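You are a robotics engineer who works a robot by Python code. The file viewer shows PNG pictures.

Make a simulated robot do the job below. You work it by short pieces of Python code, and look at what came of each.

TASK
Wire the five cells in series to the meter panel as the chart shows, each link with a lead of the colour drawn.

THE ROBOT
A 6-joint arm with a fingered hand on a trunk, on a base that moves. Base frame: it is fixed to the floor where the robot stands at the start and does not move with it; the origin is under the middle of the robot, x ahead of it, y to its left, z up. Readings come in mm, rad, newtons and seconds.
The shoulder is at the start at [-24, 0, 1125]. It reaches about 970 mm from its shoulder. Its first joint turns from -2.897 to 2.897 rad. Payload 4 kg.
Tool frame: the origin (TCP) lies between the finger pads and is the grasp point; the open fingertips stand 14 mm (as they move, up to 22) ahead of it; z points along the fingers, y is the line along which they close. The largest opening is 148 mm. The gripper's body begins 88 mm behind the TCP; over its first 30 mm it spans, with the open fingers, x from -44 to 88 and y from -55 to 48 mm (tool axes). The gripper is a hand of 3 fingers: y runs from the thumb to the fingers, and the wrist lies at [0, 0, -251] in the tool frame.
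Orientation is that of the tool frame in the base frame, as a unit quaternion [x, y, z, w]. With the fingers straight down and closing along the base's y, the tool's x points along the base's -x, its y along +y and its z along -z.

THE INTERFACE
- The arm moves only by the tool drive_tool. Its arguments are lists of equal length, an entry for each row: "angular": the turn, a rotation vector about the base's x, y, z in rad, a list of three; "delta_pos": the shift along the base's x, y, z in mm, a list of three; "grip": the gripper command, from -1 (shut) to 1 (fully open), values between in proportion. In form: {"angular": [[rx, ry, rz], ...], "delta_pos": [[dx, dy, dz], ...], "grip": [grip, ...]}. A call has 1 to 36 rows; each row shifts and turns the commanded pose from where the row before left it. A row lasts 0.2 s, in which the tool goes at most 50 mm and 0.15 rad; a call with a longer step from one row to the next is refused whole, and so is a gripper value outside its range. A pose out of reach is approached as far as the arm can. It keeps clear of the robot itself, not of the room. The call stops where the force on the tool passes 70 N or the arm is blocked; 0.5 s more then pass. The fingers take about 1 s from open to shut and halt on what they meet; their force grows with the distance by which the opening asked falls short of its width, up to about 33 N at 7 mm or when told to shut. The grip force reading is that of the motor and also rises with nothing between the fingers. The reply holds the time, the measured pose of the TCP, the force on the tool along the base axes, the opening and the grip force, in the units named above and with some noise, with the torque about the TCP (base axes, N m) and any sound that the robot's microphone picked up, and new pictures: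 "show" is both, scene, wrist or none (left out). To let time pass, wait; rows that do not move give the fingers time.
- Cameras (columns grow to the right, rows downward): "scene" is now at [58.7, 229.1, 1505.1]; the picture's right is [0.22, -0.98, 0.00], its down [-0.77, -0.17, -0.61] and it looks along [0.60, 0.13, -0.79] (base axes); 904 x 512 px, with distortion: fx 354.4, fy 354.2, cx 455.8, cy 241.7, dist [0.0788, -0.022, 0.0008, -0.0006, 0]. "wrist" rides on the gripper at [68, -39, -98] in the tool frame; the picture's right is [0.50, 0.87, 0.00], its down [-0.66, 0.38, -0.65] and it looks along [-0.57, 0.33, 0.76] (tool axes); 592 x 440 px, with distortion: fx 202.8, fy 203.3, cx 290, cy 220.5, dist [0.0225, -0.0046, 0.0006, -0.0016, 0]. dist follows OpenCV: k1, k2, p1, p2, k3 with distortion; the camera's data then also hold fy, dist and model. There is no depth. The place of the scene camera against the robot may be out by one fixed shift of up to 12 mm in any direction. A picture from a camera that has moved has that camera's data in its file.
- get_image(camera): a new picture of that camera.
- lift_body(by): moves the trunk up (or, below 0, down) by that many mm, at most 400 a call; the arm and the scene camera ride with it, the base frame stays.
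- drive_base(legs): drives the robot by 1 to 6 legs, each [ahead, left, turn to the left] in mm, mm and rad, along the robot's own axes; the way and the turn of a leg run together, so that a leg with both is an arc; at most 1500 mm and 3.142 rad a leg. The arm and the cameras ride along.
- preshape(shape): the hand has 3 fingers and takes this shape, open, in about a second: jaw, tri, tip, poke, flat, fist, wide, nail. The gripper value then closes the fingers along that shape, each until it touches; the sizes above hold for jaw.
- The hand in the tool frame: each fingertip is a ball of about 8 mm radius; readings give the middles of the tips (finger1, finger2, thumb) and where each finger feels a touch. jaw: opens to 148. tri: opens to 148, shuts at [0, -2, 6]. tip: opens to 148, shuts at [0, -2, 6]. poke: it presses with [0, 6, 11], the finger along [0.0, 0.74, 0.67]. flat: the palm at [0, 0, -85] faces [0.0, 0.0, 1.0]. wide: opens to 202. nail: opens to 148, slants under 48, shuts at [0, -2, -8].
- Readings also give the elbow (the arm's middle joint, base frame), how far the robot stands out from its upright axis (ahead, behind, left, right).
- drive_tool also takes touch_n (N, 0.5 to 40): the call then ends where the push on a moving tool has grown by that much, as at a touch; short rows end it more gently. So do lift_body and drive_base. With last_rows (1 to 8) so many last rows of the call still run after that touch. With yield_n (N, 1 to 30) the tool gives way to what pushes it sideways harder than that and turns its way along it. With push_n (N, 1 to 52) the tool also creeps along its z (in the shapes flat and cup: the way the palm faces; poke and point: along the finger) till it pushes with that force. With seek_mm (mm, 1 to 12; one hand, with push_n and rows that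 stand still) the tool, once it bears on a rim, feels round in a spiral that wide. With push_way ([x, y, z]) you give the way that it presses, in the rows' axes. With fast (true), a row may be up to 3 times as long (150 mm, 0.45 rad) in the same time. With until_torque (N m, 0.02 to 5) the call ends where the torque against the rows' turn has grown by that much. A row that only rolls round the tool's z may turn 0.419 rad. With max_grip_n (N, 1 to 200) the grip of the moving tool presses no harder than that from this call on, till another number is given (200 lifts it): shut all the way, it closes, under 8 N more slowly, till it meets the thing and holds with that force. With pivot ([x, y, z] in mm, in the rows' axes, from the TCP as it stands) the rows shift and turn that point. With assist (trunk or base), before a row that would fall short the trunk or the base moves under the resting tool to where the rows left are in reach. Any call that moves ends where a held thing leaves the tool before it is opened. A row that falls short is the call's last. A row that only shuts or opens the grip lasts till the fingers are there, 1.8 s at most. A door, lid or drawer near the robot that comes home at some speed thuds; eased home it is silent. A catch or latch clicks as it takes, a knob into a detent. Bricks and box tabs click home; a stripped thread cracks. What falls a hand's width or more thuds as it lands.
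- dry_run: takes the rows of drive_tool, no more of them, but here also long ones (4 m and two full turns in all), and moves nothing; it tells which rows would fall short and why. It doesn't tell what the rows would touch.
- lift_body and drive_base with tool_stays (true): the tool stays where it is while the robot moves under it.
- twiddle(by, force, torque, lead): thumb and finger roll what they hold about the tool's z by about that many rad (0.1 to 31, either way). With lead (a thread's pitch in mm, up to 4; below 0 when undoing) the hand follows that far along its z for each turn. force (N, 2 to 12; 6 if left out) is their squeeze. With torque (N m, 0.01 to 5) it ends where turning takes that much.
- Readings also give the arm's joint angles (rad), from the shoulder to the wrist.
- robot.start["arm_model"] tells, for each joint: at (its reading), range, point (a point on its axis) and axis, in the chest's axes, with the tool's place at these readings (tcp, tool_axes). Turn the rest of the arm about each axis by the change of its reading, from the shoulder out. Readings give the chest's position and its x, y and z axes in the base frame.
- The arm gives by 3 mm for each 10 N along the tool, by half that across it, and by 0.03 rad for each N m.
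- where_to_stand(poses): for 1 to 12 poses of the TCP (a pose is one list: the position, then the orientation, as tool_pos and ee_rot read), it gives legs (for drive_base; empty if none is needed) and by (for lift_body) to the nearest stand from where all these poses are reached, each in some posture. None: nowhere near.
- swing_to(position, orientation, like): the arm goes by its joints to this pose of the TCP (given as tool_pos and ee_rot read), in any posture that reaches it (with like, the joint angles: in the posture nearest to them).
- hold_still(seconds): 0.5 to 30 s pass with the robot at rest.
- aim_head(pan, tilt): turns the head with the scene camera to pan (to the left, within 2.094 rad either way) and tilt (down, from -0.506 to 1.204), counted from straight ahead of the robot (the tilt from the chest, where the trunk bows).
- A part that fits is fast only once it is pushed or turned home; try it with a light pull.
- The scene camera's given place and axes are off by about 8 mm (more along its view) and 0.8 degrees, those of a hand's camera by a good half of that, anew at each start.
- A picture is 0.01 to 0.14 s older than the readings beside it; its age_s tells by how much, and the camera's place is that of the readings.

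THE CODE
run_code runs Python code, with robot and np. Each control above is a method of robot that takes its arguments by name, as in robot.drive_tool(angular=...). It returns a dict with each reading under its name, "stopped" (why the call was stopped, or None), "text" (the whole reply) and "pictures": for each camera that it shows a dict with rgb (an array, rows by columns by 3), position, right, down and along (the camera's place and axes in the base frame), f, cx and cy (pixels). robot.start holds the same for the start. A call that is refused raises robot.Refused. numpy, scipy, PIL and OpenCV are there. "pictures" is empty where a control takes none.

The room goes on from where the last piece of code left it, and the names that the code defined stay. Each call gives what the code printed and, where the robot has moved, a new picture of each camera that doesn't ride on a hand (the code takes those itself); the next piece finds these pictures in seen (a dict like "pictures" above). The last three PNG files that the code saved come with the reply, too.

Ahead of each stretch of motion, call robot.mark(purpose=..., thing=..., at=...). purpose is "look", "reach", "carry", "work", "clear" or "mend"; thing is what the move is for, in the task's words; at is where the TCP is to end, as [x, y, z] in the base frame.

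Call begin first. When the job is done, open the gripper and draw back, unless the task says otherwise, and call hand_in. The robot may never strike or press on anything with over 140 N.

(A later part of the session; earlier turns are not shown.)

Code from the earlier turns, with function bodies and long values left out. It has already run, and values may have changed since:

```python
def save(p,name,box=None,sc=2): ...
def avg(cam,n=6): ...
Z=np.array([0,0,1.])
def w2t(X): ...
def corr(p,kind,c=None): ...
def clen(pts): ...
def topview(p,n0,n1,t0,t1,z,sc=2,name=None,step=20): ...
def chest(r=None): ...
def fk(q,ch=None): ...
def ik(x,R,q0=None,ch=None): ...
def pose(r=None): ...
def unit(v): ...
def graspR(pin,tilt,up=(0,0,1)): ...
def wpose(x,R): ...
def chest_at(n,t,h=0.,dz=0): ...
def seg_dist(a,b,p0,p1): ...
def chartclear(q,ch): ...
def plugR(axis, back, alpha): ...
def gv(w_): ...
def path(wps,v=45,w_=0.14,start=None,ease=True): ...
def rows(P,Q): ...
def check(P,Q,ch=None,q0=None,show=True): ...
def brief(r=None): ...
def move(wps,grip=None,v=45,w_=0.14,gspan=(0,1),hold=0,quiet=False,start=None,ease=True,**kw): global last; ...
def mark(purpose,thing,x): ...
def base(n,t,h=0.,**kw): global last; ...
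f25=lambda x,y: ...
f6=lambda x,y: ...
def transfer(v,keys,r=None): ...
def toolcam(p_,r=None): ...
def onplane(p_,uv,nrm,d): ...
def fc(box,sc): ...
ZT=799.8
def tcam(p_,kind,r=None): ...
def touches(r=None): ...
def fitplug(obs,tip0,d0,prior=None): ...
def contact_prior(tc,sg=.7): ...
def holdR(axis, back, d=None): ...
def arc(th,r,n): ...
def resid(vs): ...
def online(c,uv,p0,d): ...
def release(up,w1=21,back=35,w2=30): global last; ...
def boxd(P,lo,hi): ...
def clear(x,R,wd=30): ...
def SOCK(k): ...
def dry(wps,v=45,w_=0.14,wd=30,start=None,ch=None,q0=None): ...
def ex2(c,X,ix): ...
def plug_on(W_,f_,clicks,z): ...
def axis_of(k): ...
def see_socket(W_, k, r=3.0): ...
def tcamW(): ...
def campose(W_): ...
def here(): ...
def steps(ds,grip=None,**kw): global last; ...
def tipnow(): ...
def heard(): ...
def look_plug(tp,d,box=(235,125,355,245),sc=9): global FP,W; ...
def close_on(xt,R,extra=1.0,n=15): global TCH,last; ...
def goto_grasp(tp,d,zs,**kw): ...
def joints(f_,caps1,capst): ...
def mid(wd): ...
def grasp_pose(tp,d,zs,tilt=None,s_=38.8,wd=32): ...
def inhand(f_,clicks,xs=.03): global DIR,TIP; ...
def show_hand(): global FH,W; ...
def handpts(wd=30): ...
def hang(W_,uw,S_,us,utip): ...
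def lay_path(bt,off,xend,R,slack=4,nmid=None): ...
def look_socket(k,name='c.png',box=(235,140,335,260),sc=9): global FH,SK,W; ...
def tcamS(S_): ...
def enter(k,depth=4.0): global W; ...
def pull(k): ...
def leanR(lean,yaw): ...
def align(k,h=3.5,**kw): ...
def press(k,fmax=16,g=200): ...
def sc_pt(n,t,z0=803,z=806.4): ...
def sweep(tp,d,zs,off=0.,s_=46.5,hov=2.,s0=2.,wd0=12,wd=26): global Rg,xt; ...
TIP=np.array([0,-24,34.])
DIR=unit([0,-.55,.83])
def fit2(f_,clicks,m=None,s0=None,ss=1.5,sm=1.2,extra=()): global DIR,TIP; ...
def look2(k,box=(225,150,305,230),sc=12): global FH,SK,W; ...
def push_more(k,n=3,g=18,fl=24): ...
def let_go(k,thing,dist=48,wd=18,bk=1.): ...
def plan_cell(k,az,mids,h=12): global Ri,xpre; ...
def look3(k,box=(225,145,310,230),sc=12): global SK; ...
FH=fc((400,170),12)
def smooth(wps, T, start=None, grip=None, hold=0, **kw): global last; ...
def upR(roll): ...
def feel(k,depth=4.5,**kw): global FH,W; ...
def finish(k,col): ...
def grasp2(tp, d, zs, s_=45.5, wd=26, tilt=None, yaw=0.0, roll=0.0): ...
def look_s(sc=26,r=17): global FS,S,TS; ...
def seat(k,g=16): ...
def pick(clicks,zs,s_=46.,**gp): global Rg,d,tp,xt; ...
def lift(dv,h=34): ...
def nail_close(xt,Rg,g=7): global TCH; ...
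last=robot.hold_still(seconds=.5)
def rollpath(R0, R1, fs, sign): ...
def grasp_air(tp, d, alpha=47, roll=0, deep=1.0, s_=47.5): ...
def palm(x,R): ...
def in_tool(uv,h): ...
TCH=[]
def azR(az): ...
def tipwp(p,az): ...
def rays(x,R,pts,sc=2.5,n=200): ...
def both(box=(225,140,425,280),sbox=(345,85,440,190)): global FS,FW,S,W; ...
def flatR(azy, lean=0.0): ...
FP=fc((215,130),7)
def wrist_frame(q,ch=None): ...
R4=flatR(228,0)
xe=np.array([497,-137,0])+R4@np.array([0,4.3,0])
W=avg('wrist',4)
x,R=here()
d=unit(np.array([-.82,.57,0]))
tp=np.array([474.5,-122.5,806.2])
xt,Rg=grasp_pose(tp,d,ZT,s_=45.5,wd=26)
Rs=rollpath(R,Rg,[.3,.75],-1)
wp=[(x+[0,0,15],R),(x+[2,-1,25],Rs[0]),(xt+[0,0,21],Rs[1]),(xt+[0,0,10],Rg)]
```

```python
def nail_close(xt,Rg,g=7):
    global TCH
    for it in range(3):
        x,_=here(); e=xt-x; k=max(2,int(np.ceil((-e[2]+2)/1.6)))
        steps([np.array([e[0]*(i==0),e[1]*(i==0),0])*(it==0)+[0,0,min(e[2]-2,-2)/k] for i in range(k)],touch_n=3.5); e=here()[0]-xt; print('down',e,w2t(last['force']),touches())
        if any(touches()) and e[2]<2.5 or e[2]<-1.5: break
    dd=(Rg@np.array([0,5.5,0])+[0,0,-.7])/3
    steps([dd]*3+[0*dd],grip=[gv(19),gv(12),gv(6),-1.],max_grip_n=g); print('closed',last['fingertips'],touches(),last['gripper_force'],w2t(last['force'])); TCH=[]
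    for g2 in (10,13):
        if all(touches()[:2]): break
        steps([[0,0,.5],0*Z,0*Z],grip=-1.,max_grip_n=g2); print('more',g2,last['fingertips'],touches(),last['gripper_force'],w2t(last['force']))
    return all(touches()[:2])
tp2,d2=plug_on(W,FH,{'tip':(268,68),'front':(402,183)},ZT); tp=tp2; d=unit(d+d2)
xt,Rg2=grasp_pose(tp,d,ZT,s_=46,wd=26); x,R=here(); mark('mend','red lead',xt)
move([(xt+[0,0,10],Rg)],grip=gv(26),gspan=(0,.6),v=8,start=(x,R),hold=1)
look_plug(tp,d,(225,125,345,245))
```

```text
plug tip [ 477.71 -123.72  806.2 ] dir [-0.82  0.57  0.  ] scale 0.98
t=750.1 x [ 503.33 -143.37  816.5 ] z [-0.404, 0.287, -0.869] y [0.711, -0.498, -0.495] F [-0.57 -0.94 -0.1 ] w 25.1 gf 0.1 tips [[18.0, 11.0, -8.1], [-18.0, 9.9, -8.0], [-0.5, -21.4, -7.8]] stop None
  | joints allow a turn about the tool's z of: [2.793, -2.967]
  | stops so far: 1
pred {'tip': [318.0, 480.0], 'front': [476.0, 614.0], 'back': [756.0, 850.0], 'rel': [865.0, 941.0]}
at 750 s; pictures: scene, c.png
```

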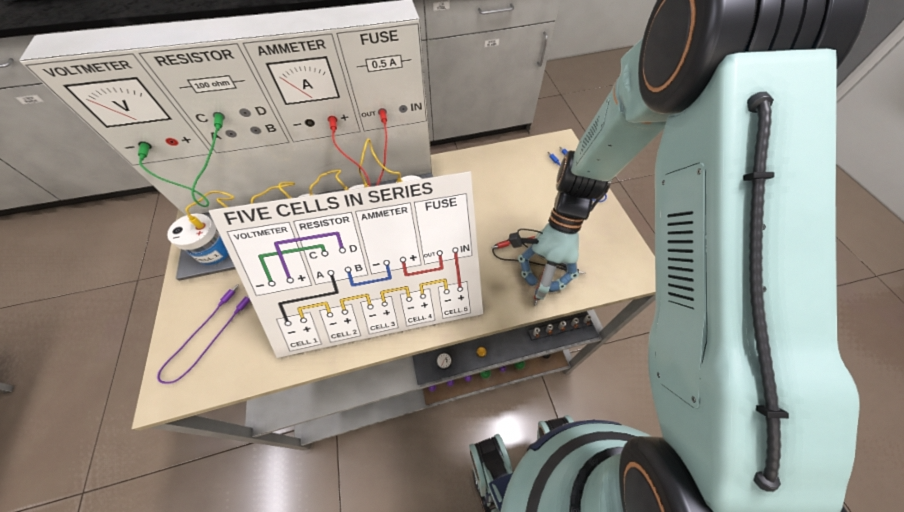

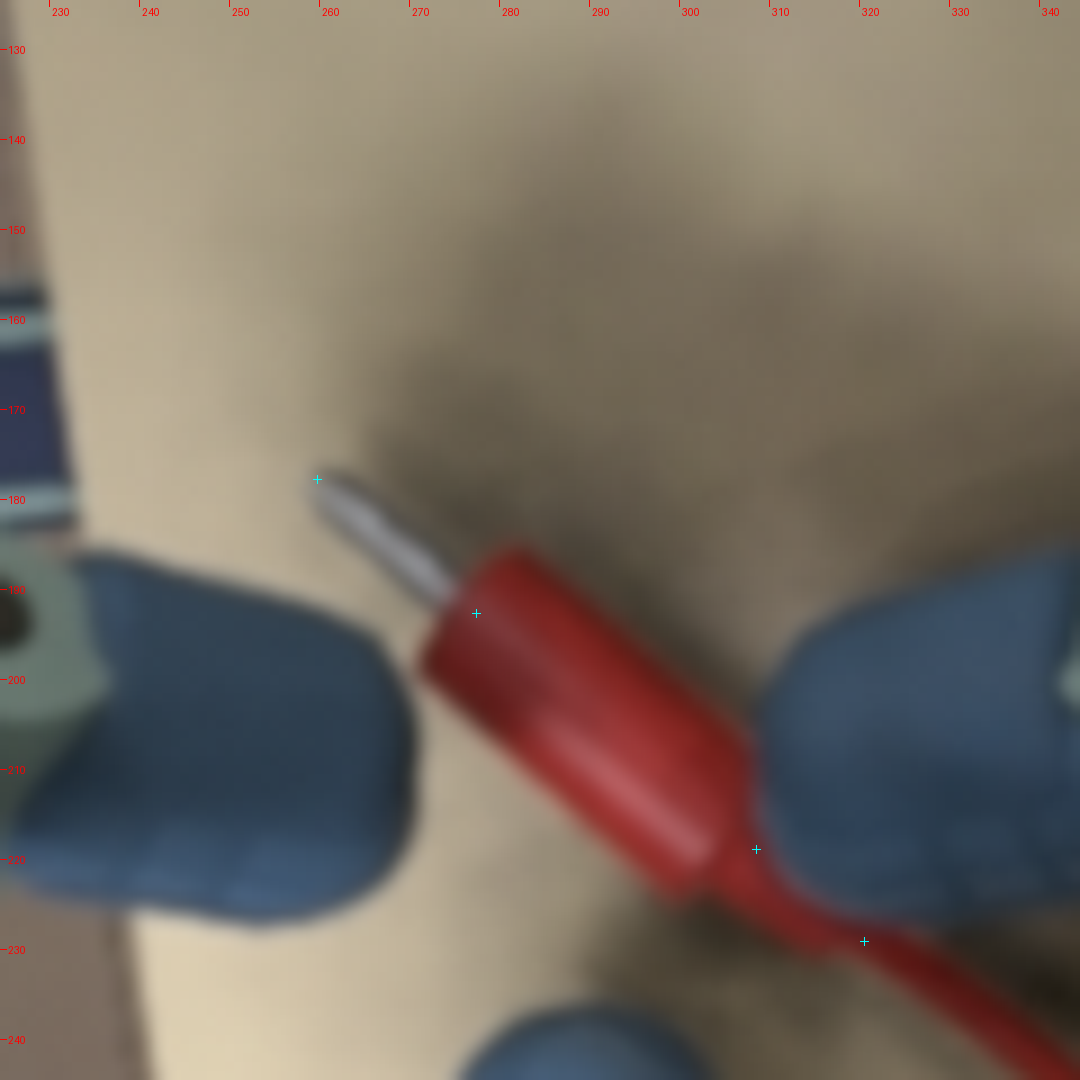

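```python
tp,d=plug_on(W,FP,{'tip':(317,478),'front':(468,608),'back':(735,838)},ZT)
xt,Rg=grasp2(tp,d,ZT,s_=46,tilt=31.5); x,R=here(); print(xt-x)
move([(xt+[0,0,5],Rg)],v=5,w_=.08,start=(x,R),quiet=True,ease=False)
ok=nail_close(xt,Rg); print(ok); brief(); show_hand()
```

```text
plug tip [ 477.06 -123.17  806.2 ] dir [-0.82  0.58 -0.  ] scale 0.96
[ 0.37  1.47 -9.36]
down [1.03 1.95 1.33] [-0.13  0.55  1.2 ] [[19.0, 16.1, -1.1], None, None]
closed [[10.9, 6.2, -11.3], [-11.6, 7.5, -9.7], [0.2, -14.5, -10.4]] [[29.8, 21.9, -8.1], [-6.8, 4.3, -3.3], [0.7, -8.3, -4.2]] 5.6 [0.19 0.12 5.1 ]
True
t=754.2 x [ 507.29 -143.79  805.9 ] z [-0.426, 0.294, -0.856] y [0.7, -0.492, -0.518] F [0.19 0.12 5.1 ] w 16.6 gf 5.6 tips [[10.9, 6.2, -11.3], [-11.6, 7.5, -9.7], [0.2, -14.5, -10.4]] stop None
  | touch: [[29.8, 21.9, -8.1], [-6.8, 4.3, -3.3], [0.7, -8.3, -4.2]]
  | joints allow a turn about the tool's z of: [2.793, -3.142]
  | stops so far: 1
at 754 s; pictures: scene, c.png
```

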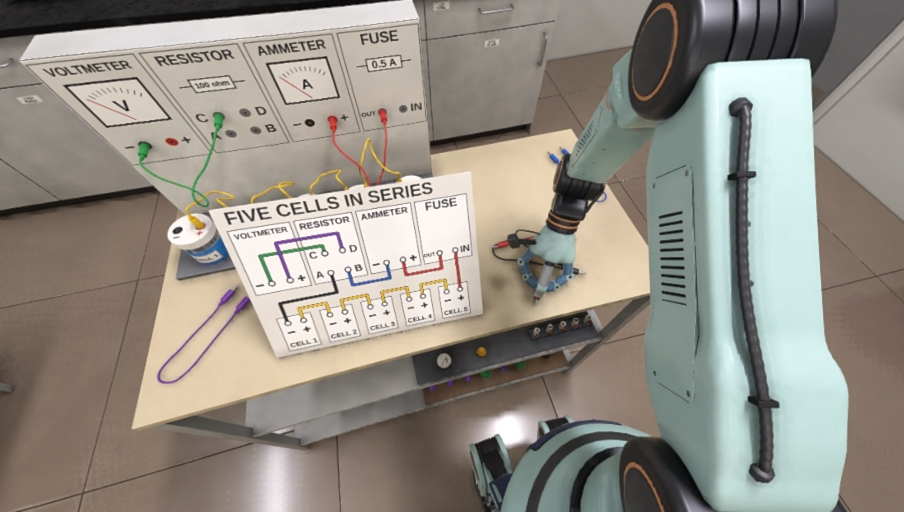

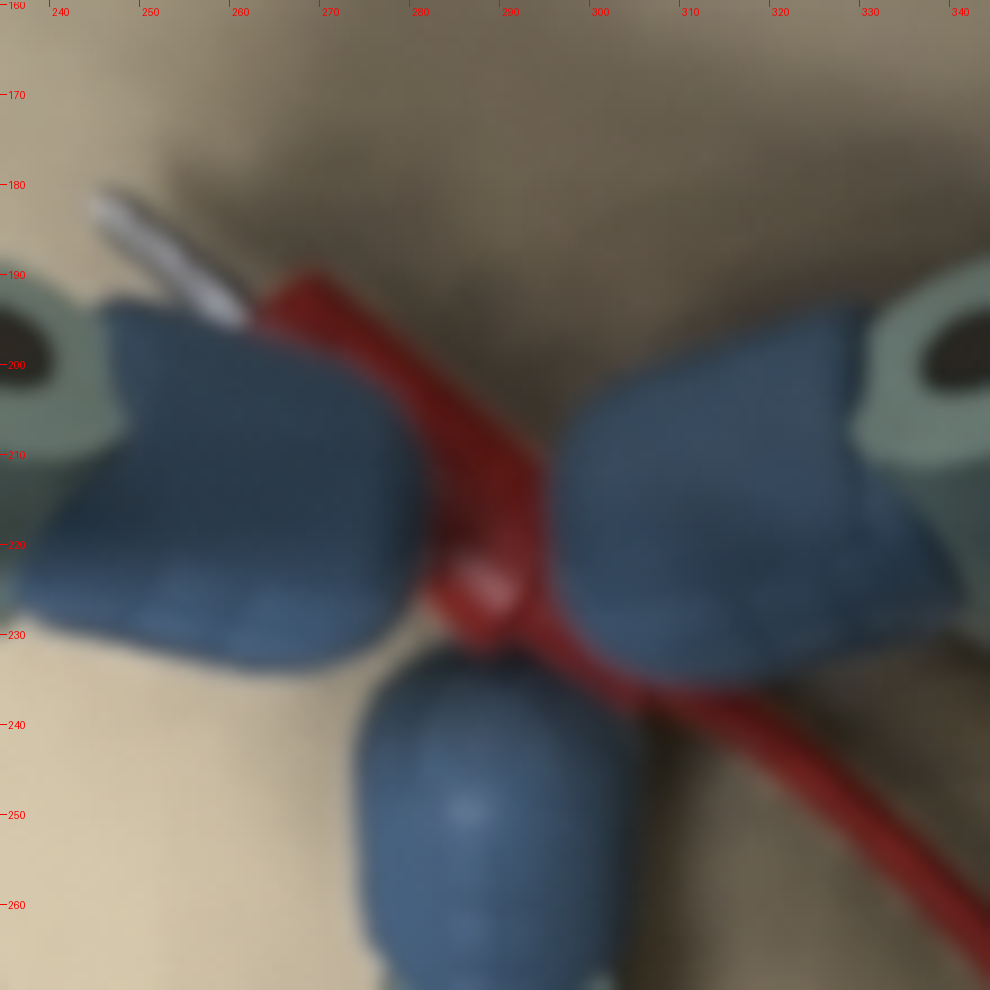

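```python
steps([[0,0,.5],0*Z,0*Z],grip=-1.,max_grip_n=10); print(last['fingertips'],touches(),last['gripper_force'],w2t(last['force']))
steps([[0,0,1.],[0,0,1.],0*Z],grip=-1.,max_grip_n=10); print(last['fingertips'],touches(),last['gripper_force'],w2t(last['force']))
show_hand()
```

```text
[[10.6, 6.9, -9.5], [-11.5, 5.7, -10.3], [0.8, -12.7, -9.7]] [[6.0, 2.3, -3.0], [-6.6, 3.5, -3.4], [0.2, -9.1, -4.7]] 5.4 [ 1.09 -0.9   5.4 ]
[[10.6, 6.8, -9.6], [-11.5, 5.7, -10.3], [0.4, -10.9, -10.4]] [[2.8, 6.5, -2.9], [-4.3, 5.1, -1.7], [-1.6, -5.9, -3.7]] 9.0 [-0.02 -0.22  0.8 ]
at 756 s; pictures: scene, c.png
```

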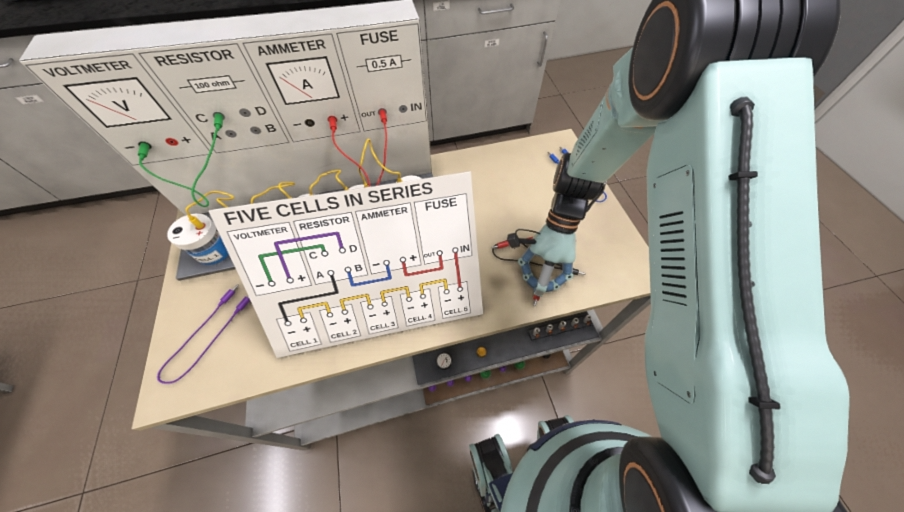

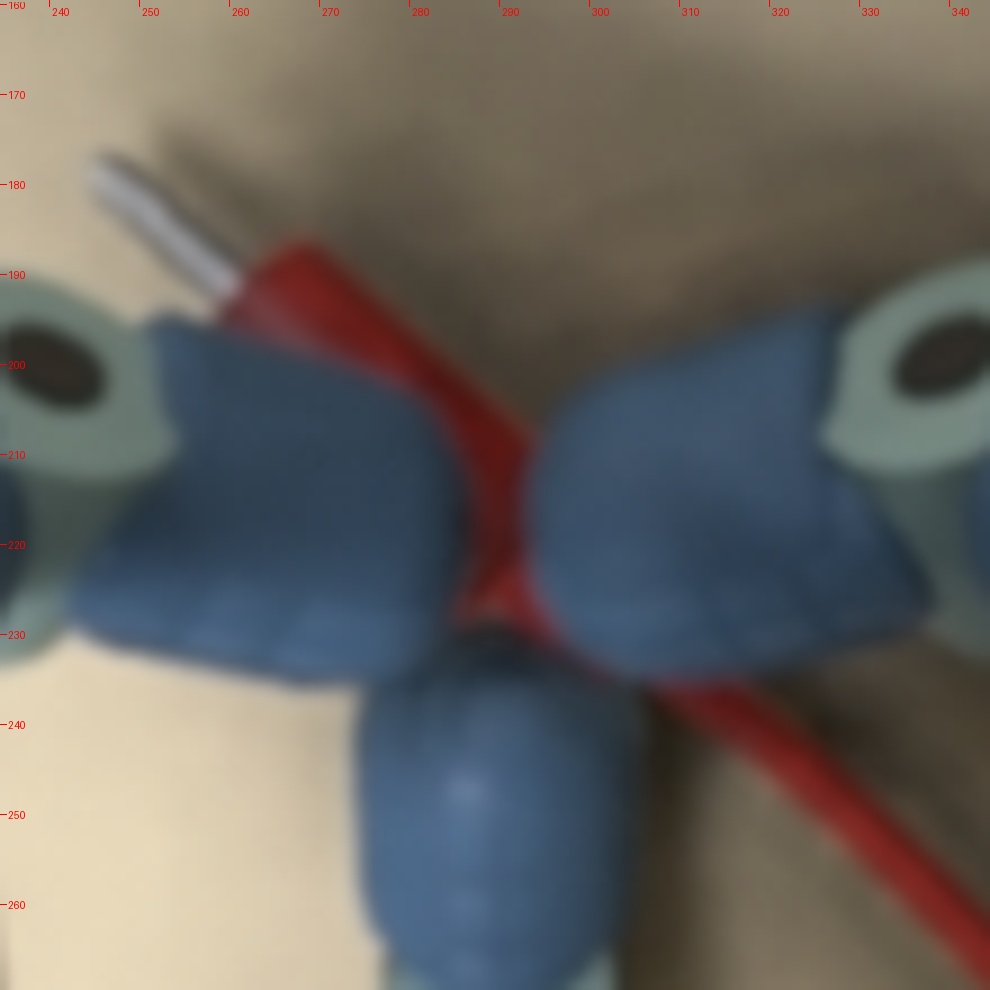

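```python
mark('carry','red lead',here()[0]+[3,-2,32]); lift((3,-2),h=32)
```

```text
t=757.4 x [ 510.4  -145.79  836.9 ] z [-0.426, 0.297, -0.855] y [0.697, -0.495, -0.519] F [-0.46 -0.19 -0.3 ] w 8.3 gf 8.6 tips [[8.4, 4.9, -9.2], [-10.0, 4.9, -8.4], [0.0, -8.7, -10.5]] stop None
  | touch: [[1.9, 5.1, -3.1], [-3.7, 5.7, -2.9], [-1.7, -4.0, -3.0]]
  | joints allow a turn about the tool's z of: [2.793, -3.142]
  | stops so far: 1
at 758 s; pictures: scene, c.png
```

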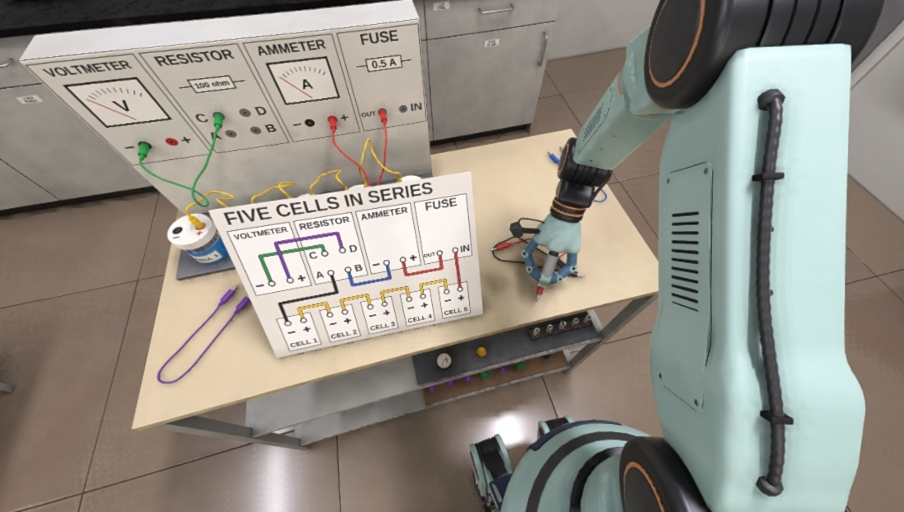

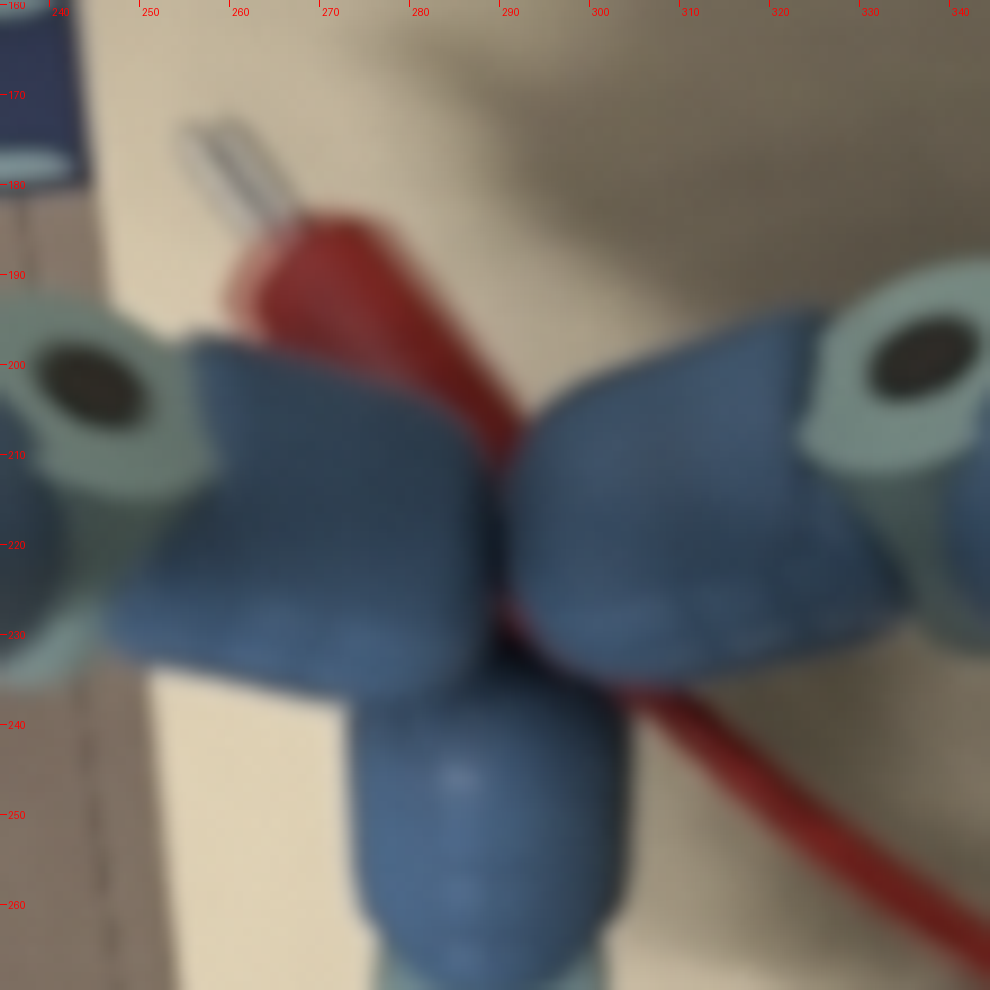

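```python
show_hand(); S=avg('scene',8); save(S,'s.png',(480,200,620,320),8)
```

```text
at 758 s; pictures: c.png, s.png
```

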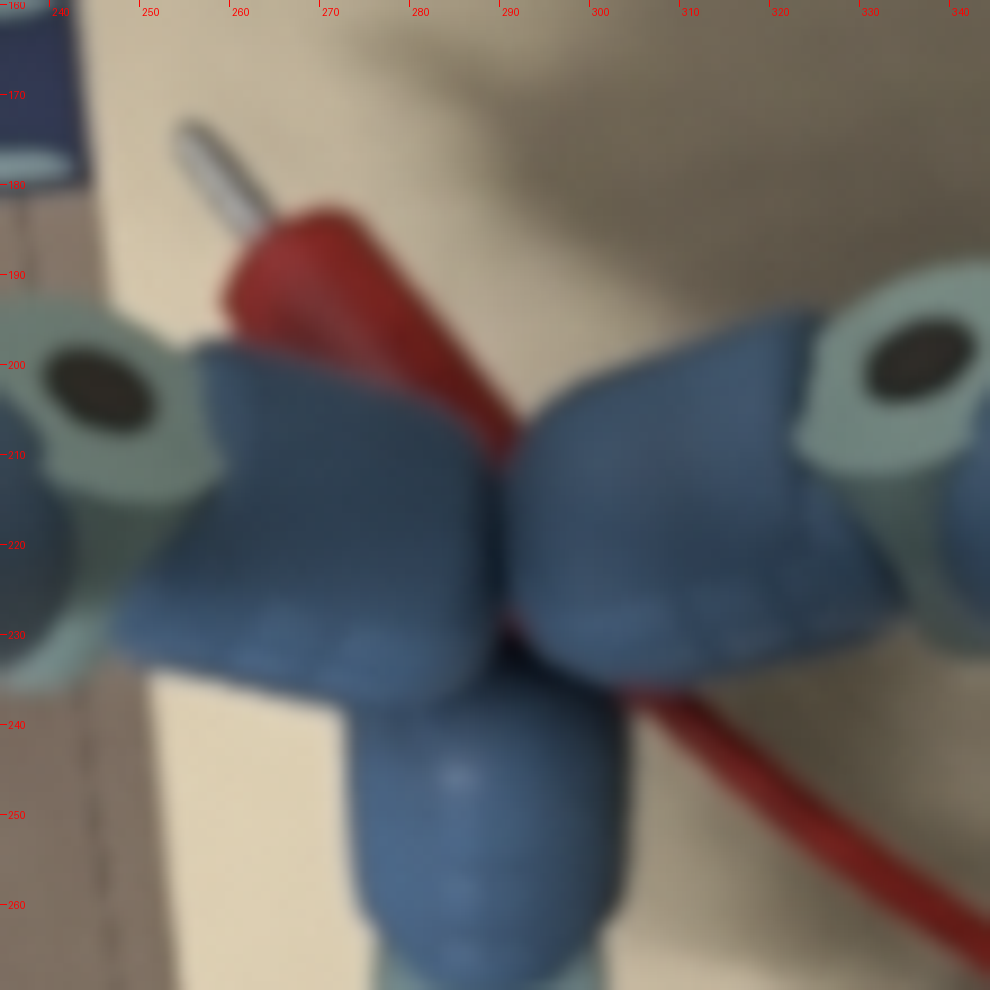

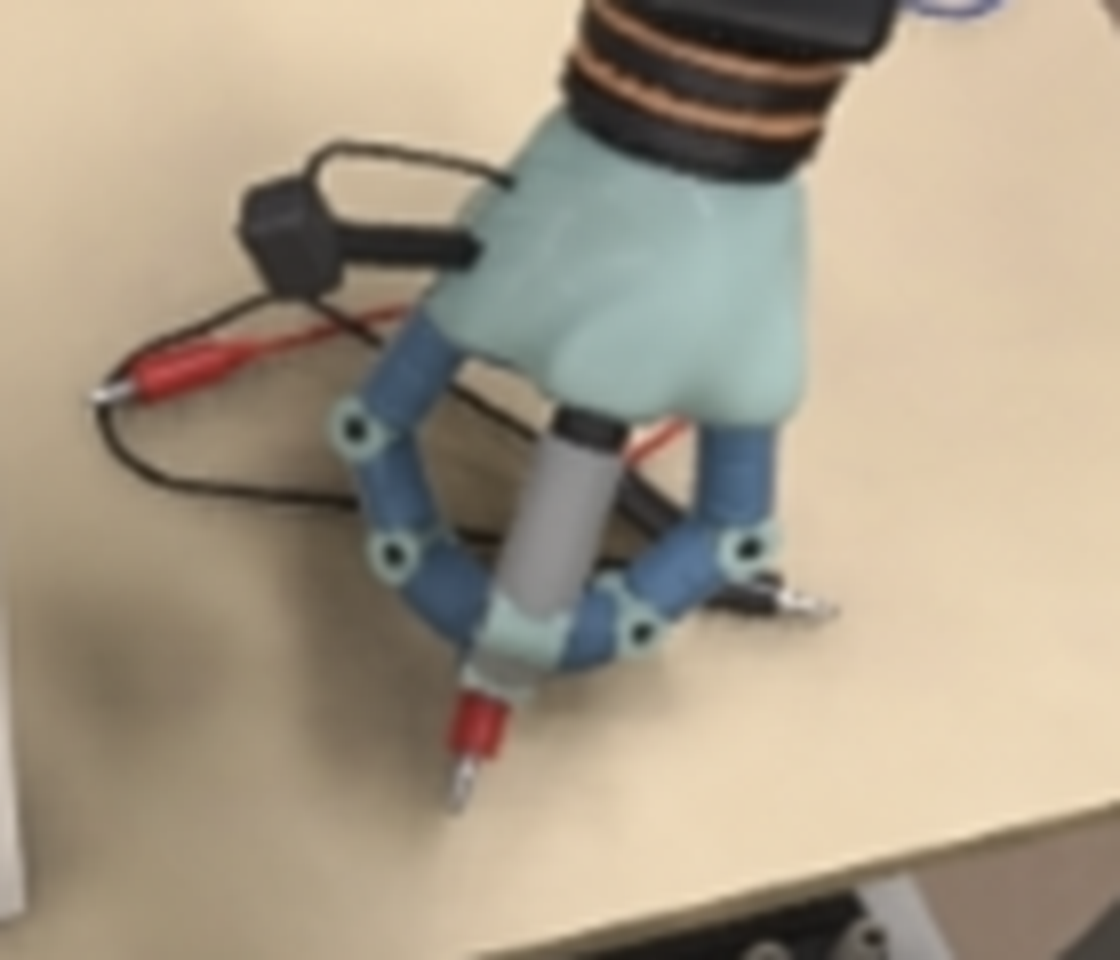

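```python
fit2(FH,{'tip':(182,127),'front':(285,262)},s0=47.5,ss=.8); print(TIP,DIR)
x,R=here(); print(SOCK('IN'),SOCK('OUT'), last['joint angles'], w2t(last['robot x, y, heading'][:2]+[0]))
for ro in (0,10,20,30,-20):
    Ri=upR(ro); xin=SOCK('IN')+[15.5,0,0]-Ri@TIP; print(ro,xin,clear(xin,Ri,5),clear(xin,Ri,22))
Ri=upR(20)
for sg in (1,-1):
    Rs=rollpath(R,Ri,[.2,.4,.6,.8],sg)
    wp=[(np.array([515,-146,920.]),R),(np.array([530,-150,1020.]),Rs[0]),(np.array([560,-155,1130.]),Rs[1]),(np.array([620,-165,1200.]),Rs[2]),(np.array([720,-165,1200.]),Rs[3]),(np.array([812,-202,1160.]),Ri),(np.array([815,-104,1130.]),Ri),(np.array([820,-9,1070.]),Ri),(SOCK('IN')+[-8,0,0]-Ri@TIP,Ri)]
    o=dry(wp,v=40,wd=6); print(np.round(o[::3,[0,1,2,4,5,6,7,8,9]],2))
```

```text
tip [ -1.9  -26.65  32.31] dir [-0.024, -0.664, 0.747] alpha 41.6 res [-0.3  0.   0.8 -0.1  0.  -0.3 -0.3 -0.3  0.3] sd [0.73 0.37 1.11]
s 47.7
[ -1.9  -26.65  32.31] [-0.02 -0.66  0.75]
[ 888.12   51.6  1014.61] [ 888.36   95.5  1014.61] [0.274, 0.707, 0.0, 1.894, 0.244, 0.955, 0.133] [185.24 -90.44   0.  ]
0 [ 861.73   50.64 1016.12] {'panel': (11, 11), 'chart': (63, 19), 'table': (206, 1), 'lids': (110, 6), 'plugs': (8, 6)} {'panel': (5, 11), 'chart': (63, 19), 'table': (202, 1), 'lids': (107, 6), 'plugs': (6, 6)}
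10 [ 861.73   50.92 1016.27] {'panel': (11, 11), 'chart': (62, 19), 'table': (203, 6), 'lids': (106, 6), 'plugs': (9, 6)} {'panel': (5, 11), 'chart': (62, 19), 'table': (198, 6), 'lids': (101, 6), 'plugs': (7, 6)}
20 [ 861.73   51.22 1016.36] {'panel': (11, 11), 'chart': (58, 19), 'table': (198, 6), 'lids': (101, 7), 'plugs': (10, 6)} {'panel': (5, 11), 'chart': (58, 19), 'table': (193, 6), 'lids': (96, 6), 'plugs': (10, 6)}
30 [ 861.73   51.52 1016.4 ] {'panel': (11, 11), 'chart': (51, 19), 'table': (193, 7), 'lids': (93, 7), 'plugs': (13, 6)} {'panel': (5, 11), 'chart': (51, 19), 'table': (188, 6), 'lids': (88, 7), 'plugs': (14, 6)}
-20 [ 861.73   50.18 1015.71] {'panel': (11, 11), 'chart': (57, 19), 'table': (197, 1), 'lids': (104, 1), 'plugs': (12, 6)} {'panel': (5, 11), 'chart': (57, 19), 'table': (191, 1), 'lids': (99, 1), 'plugs': (9, 6)}
roll 132 tilt 81
rows 31 ikerr 54.1 maxdq 1.63 chart fore/hand 114 79 q min [-0.39, -0.12, 1.71, -0.26, -0.55, 0.13] max [0.29, 0.71, 2.01, 1.56, 1.11, 3.0] end [-0.39, 0.56, 1.71, 1.52, -0.55, 1.64]
{'panel': (34, 11, 31), 'chart': (44, 19, 31), 'table': (33, 0, 0), 'lids': (98, 6, 31), 'plugs': (29, 6, 31)}
would fall short: row 23, 24, 25, 26, 27, 28, 29, 30 (row 23: joint 6 at its end (1 is at the shoulder); short by 18.0 mm and 0.105 rad; another posture of the arm reaches the last pose; with assist the robot looks for a place from which the rows are in reach)
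[[  0.     0.   206.     0.28   0.71   1.89   0.25   0.95   0.13]
 [  0.     0.08 223.     0.28   0.51   1.91   0.22   1.11   0.21]
 [  0.     0.13 273.     0.28   0.25   2.     0.22   1.06   0.58]
 [  0.     0.14 343.     0.28   0.03   2.     0.21   1.06   0.98]
 [  0.     0.12 403.     0.26  -0.09   1.93   0.18   1.04   1.39]
 [  0.     0.15 420.     0.21  -0.11   1.86   0.11   0.9    1.83]
 [  0.     0.19 383.     0.14  -0.02   1.83  -0.01   0.64   2.32]
 [  0.     0.18 329.     0.13   0.13   1.78  -0.2    0.33   2.85]
 [ 25.67   0.05 277.     0.1    0.21   1.82  -0.16   0.12   3.  ]
 [ 54.11   0.05 215.    -0.04   0.28   1.86  -0.07   0.03   3.  ]
 [  0.     0.08 125.    -0.37   0.52   1.73   1.52  -0.54   1.63]]
roll -228 tilt 81
rows 41 ikerr 0.0 maxdq 0.35 chart fore/hand 114 79 q min [-0.39, -0.12, 1.71, -1.62, 0.16, -2.77] max [0.28, 0.71, 2.01, 0.25, 1.12, 0.16] end [-0.39, 0.56, 1.71, -1.62, 0.55, -1.5]
{'panel': (34, 11, 41), 'chart': (44, 19, 41), 'table': (33, 0, 0), 'lids': (98, 6, 41), 'plugs': (29, 6, 41)}
every row is in reach
[[  0.     0.   206.     0.28   0.71   1.89   0.25   0.95   0.13]
 [  0.     0.08 221.     0.28   0.51   1.91   0.21   1.12   0.14]
 [  0.     0.12 248.     0.26   0.33   1.97   0.19   1.09  -0.21]
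 [  0.     0.13 289.     0.27   0.18   2.01   0.2    1.05  -0.6 ]
 [  0.     0.11 335.     0.25   0.04   1.99   0.16   1.06  -0.92]
 [  0.     0.13 381.     0.26  -0.06   1.96   0.17   1.06  -1.3 ]
 [  0.     0.11 412.     0.22  -0.11   1.89   0.1    1.03  -1.62]
 [  0.     0.12 421.     0.21  -0.11   1.86   0.1    0.92  -1.99]
 [  0.     0.09 397.     0.14  -0.06   1.84  -0.02   0.76  -2.24]
 [  0.     0.11 372.     0.11   0.01   1.81  -0.1    0.58  -2.56]
 [  0.     0.08 332.     0.1    0.12   1.77  -0.33   0.4   -2.73]
 [  0.     0.31 285.     0.12   0.21   1.81  -0.87   0.16  -2.58]
 [  0.     0.15 221.    -0.13   0.26   1.84  -1.42   0.34  -1.88]
 [  0.     0.08 152.    -0.33   0.44   1.79  -1.61   0.5   -1.56]]
at 758 s; pictures: scene
```

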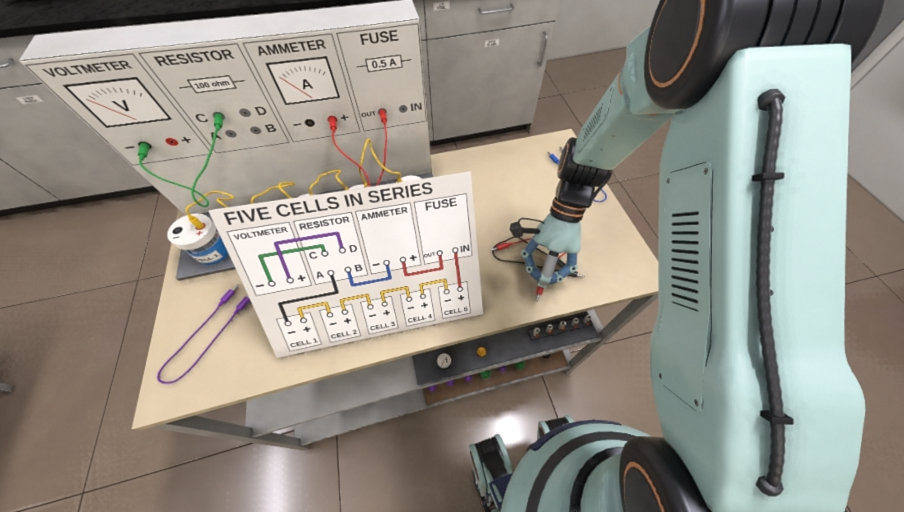

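```python
Rs=rollpath(R,upR(40),[.12,.3,.5,.65,.82],-1)
wp1=[(np.array([512,-142,920.]),R),(np.array([520,-138,1010.]),Rs[0]),(np.array([530,-138,1100.]),Rs[1]),(np.array([548,-142,1185.]),Rs[2])]
wp2=[(np.array([620,-165,1205.]),Rs[3]),(np.array([720,-185,1200.]),Rs[4]),(np.array([812,-202,1160.]),upR(40)),(np.array([815,-104,1130.]),upR(30)),(np.array([820,-9,1070.]),upR(22)),(SOCK('IN')+[-8,0,0]-Ri@TIP,Ri)]
o=dry(wp1+wp2,v=40,wd=6)
mark('carry','red lead',wp1[-1][0]); move(wp1,v=24,w_=.12,start=(x,R),hold=2); print(touches())
S=avg('scene',4); save(S,'s.png',(430,60,700,340),4); W=avg('wrist',3); save(W,'w.png',None,2)
```

```text
roll -234 tilt 90
rows 42 ikerr 0.0 maxdq 0.22 chart fore/hand 114 79 q min [-0.39, -0.25, 1.71, -1.68, 0.42, -2.27] max [0.28, 0.71, 2.03, 0.25, 1.12, 0.16] end [-0.39, 0.56, 1.71, -1.62, 0.55, -1.5]
{'panel': (34, 11, 42), 'chart': (44, 19, 42), 'table': (33, 0, 0), 'lids': (98, 6, 42), 'plugs': (29, 6, 42)}
every row is in reach
t=762.9 x [ 547.56 -143.51 1184.2 ] z [0.227, -0.102, -0.969] y [0.166, 0.984, -0.065] F [ 0.4   0.46 -0.1 ] w 4.2 gf 8.6 tips [[7.2, 3.4, -9.0], [-8.7, 4.0, -8.5], [0.2, -7.0, -11.0]] stop None
  | mean force: [0.02, -0.15, -0.22]
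  | touch: [[2.9, 3.1, -4.3], [-3.9, 4.5, -3.2], [0.9, -1.6, -5.4]]
  | joints allow a turn about the tool's z of: [4.363, -1.396]
  | stops so far: 1
[[2.9, 3.1, -4.3], [-3.9, 4.5, -3.2], [0.9, -1.6, -5.4]]
at 765 s; pictures: scene, s.png, w.png
```

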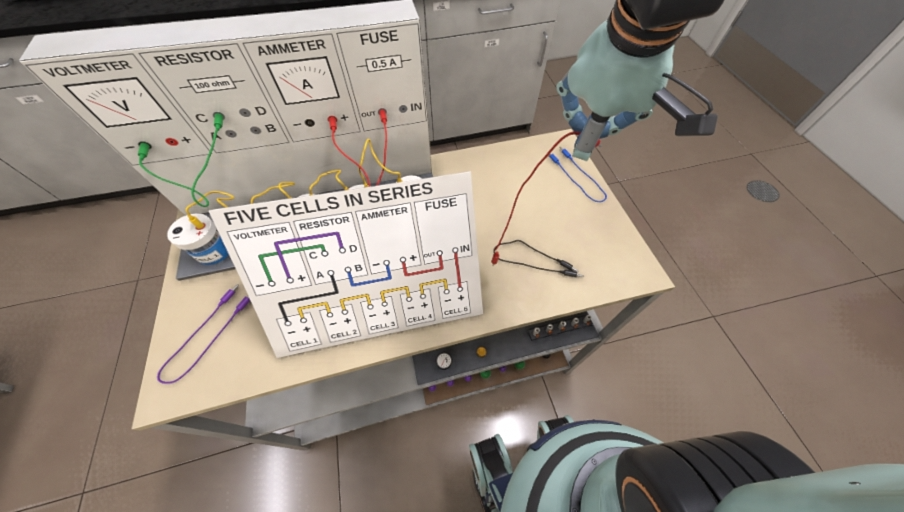

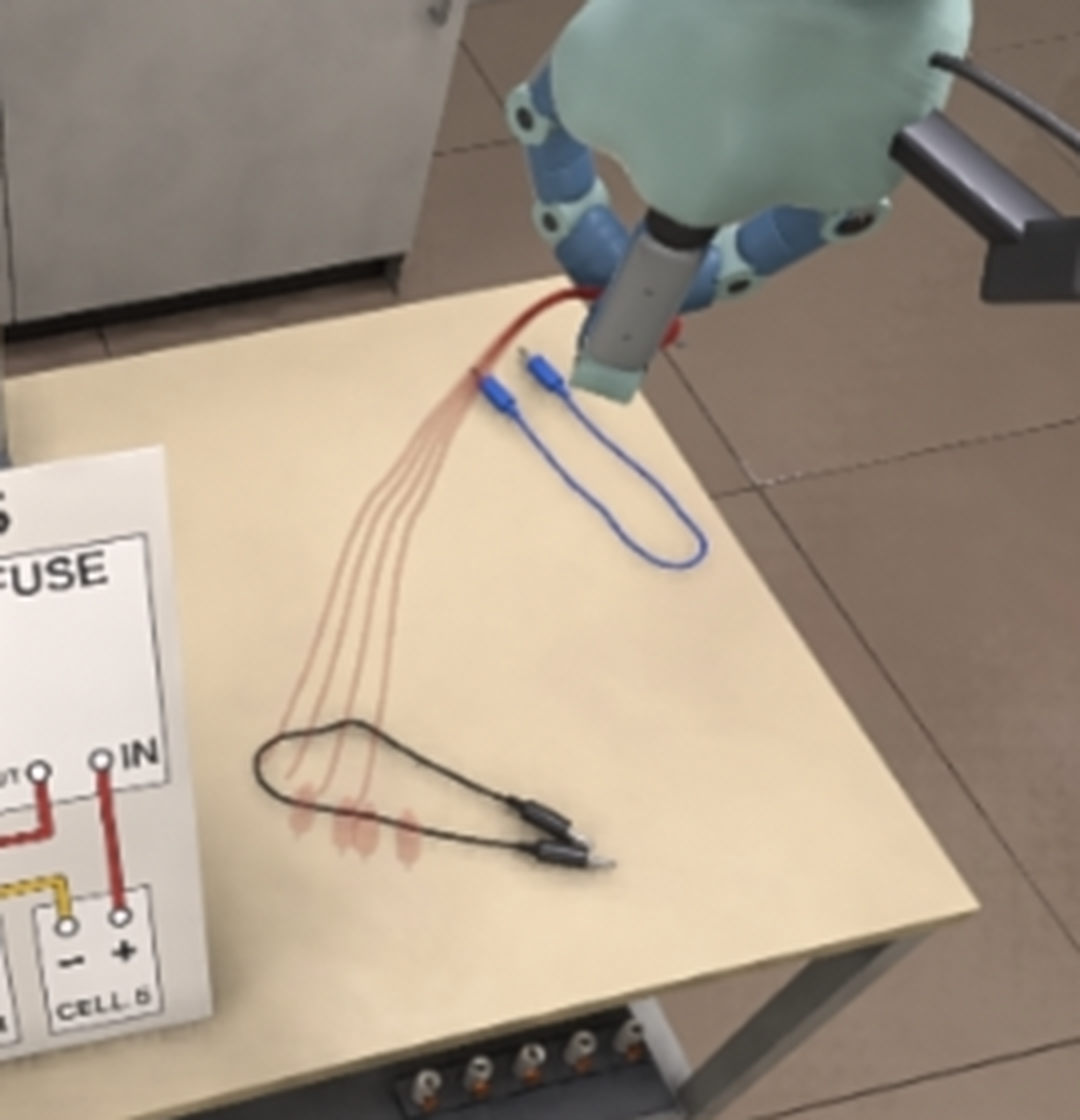

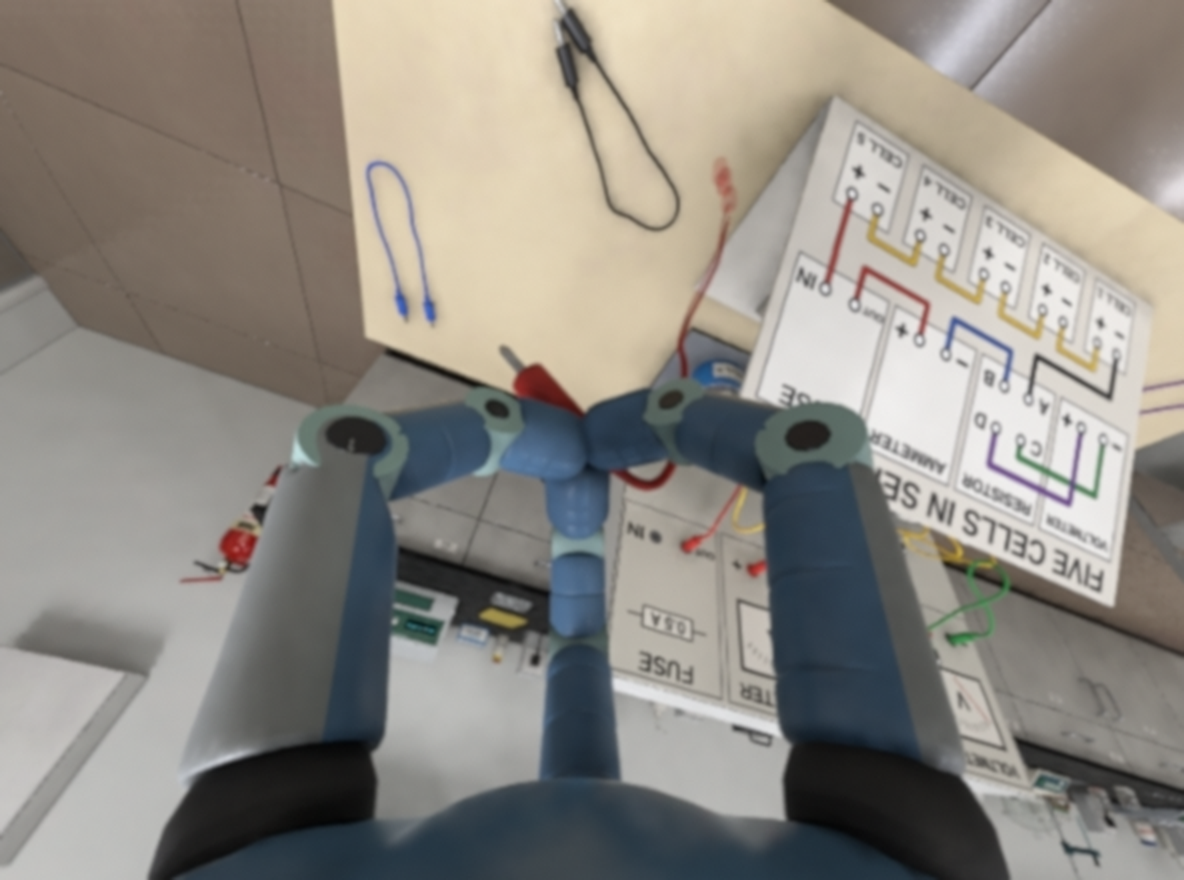

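```python
wp2=[(np.array([620,-165,1205.]),Rs[3]),(np.array([720,-190,1200.]),Rs[4]),(np.array([812,-206,1172.]),upR(40))]
o=dry(wp2,v=40,wd=6); mark('carry','red lead',SOCK('IN')-[8,0,0]-Ri@TIP)
smooth(wp2,5.6,start=here(),hold=1); print(touches())
S=avg('scene',2); save(S,'s.png',(400,20,680,300),4); W=avg('wrist',2); save(W,'w.png',None,2)
```

```text
rows 17 ikerr 0.0 maxdq 0.20 chart fore/hand 256 228 q min [0.02, -0.24, 1.84, -1.63, 0.42, -2.29] max [0.1, 0.21, 2.02, -0.08, 1.0, -1.48] end [0.02, 0.21, 1.84, -1.63, 0.42, -2.05]
{'panel': (178, 12, 17), 'chart': (175, 9, 17), 'table': (340, 7, 17), 'lids': (308, 7, 17), 'plugs': (290, 7, 17)}
every row is in reach
t=774.6 x [ 814.38 -205.61 1171.1 ] z [0.747, -0.425, -0.512] y [-0.665, -0.451, -0.596] F [-0.46  0.4   0.3 ] w 4.2 gf 8.7 tips [[7.2, 3.4, -9.0], [-8.7, 4.0, -8.5], [0.2, -7.0, -11.0]] stop None
  | touch: [[2.8, 3.3, -3.8], [-3.8, 4.2, -4.0], [0.3, -0.3, -6.1]]
  | joints allow a turn about the tool's z of: [5.061, -0.873]
  | stops so far: 1
[[2.8, 3.3, -3.8], [-3.8, 4.2, -4.0], [0.3, -0.3, -6.1]]
at 775 s; pictures: scene, s.png, w.png
```

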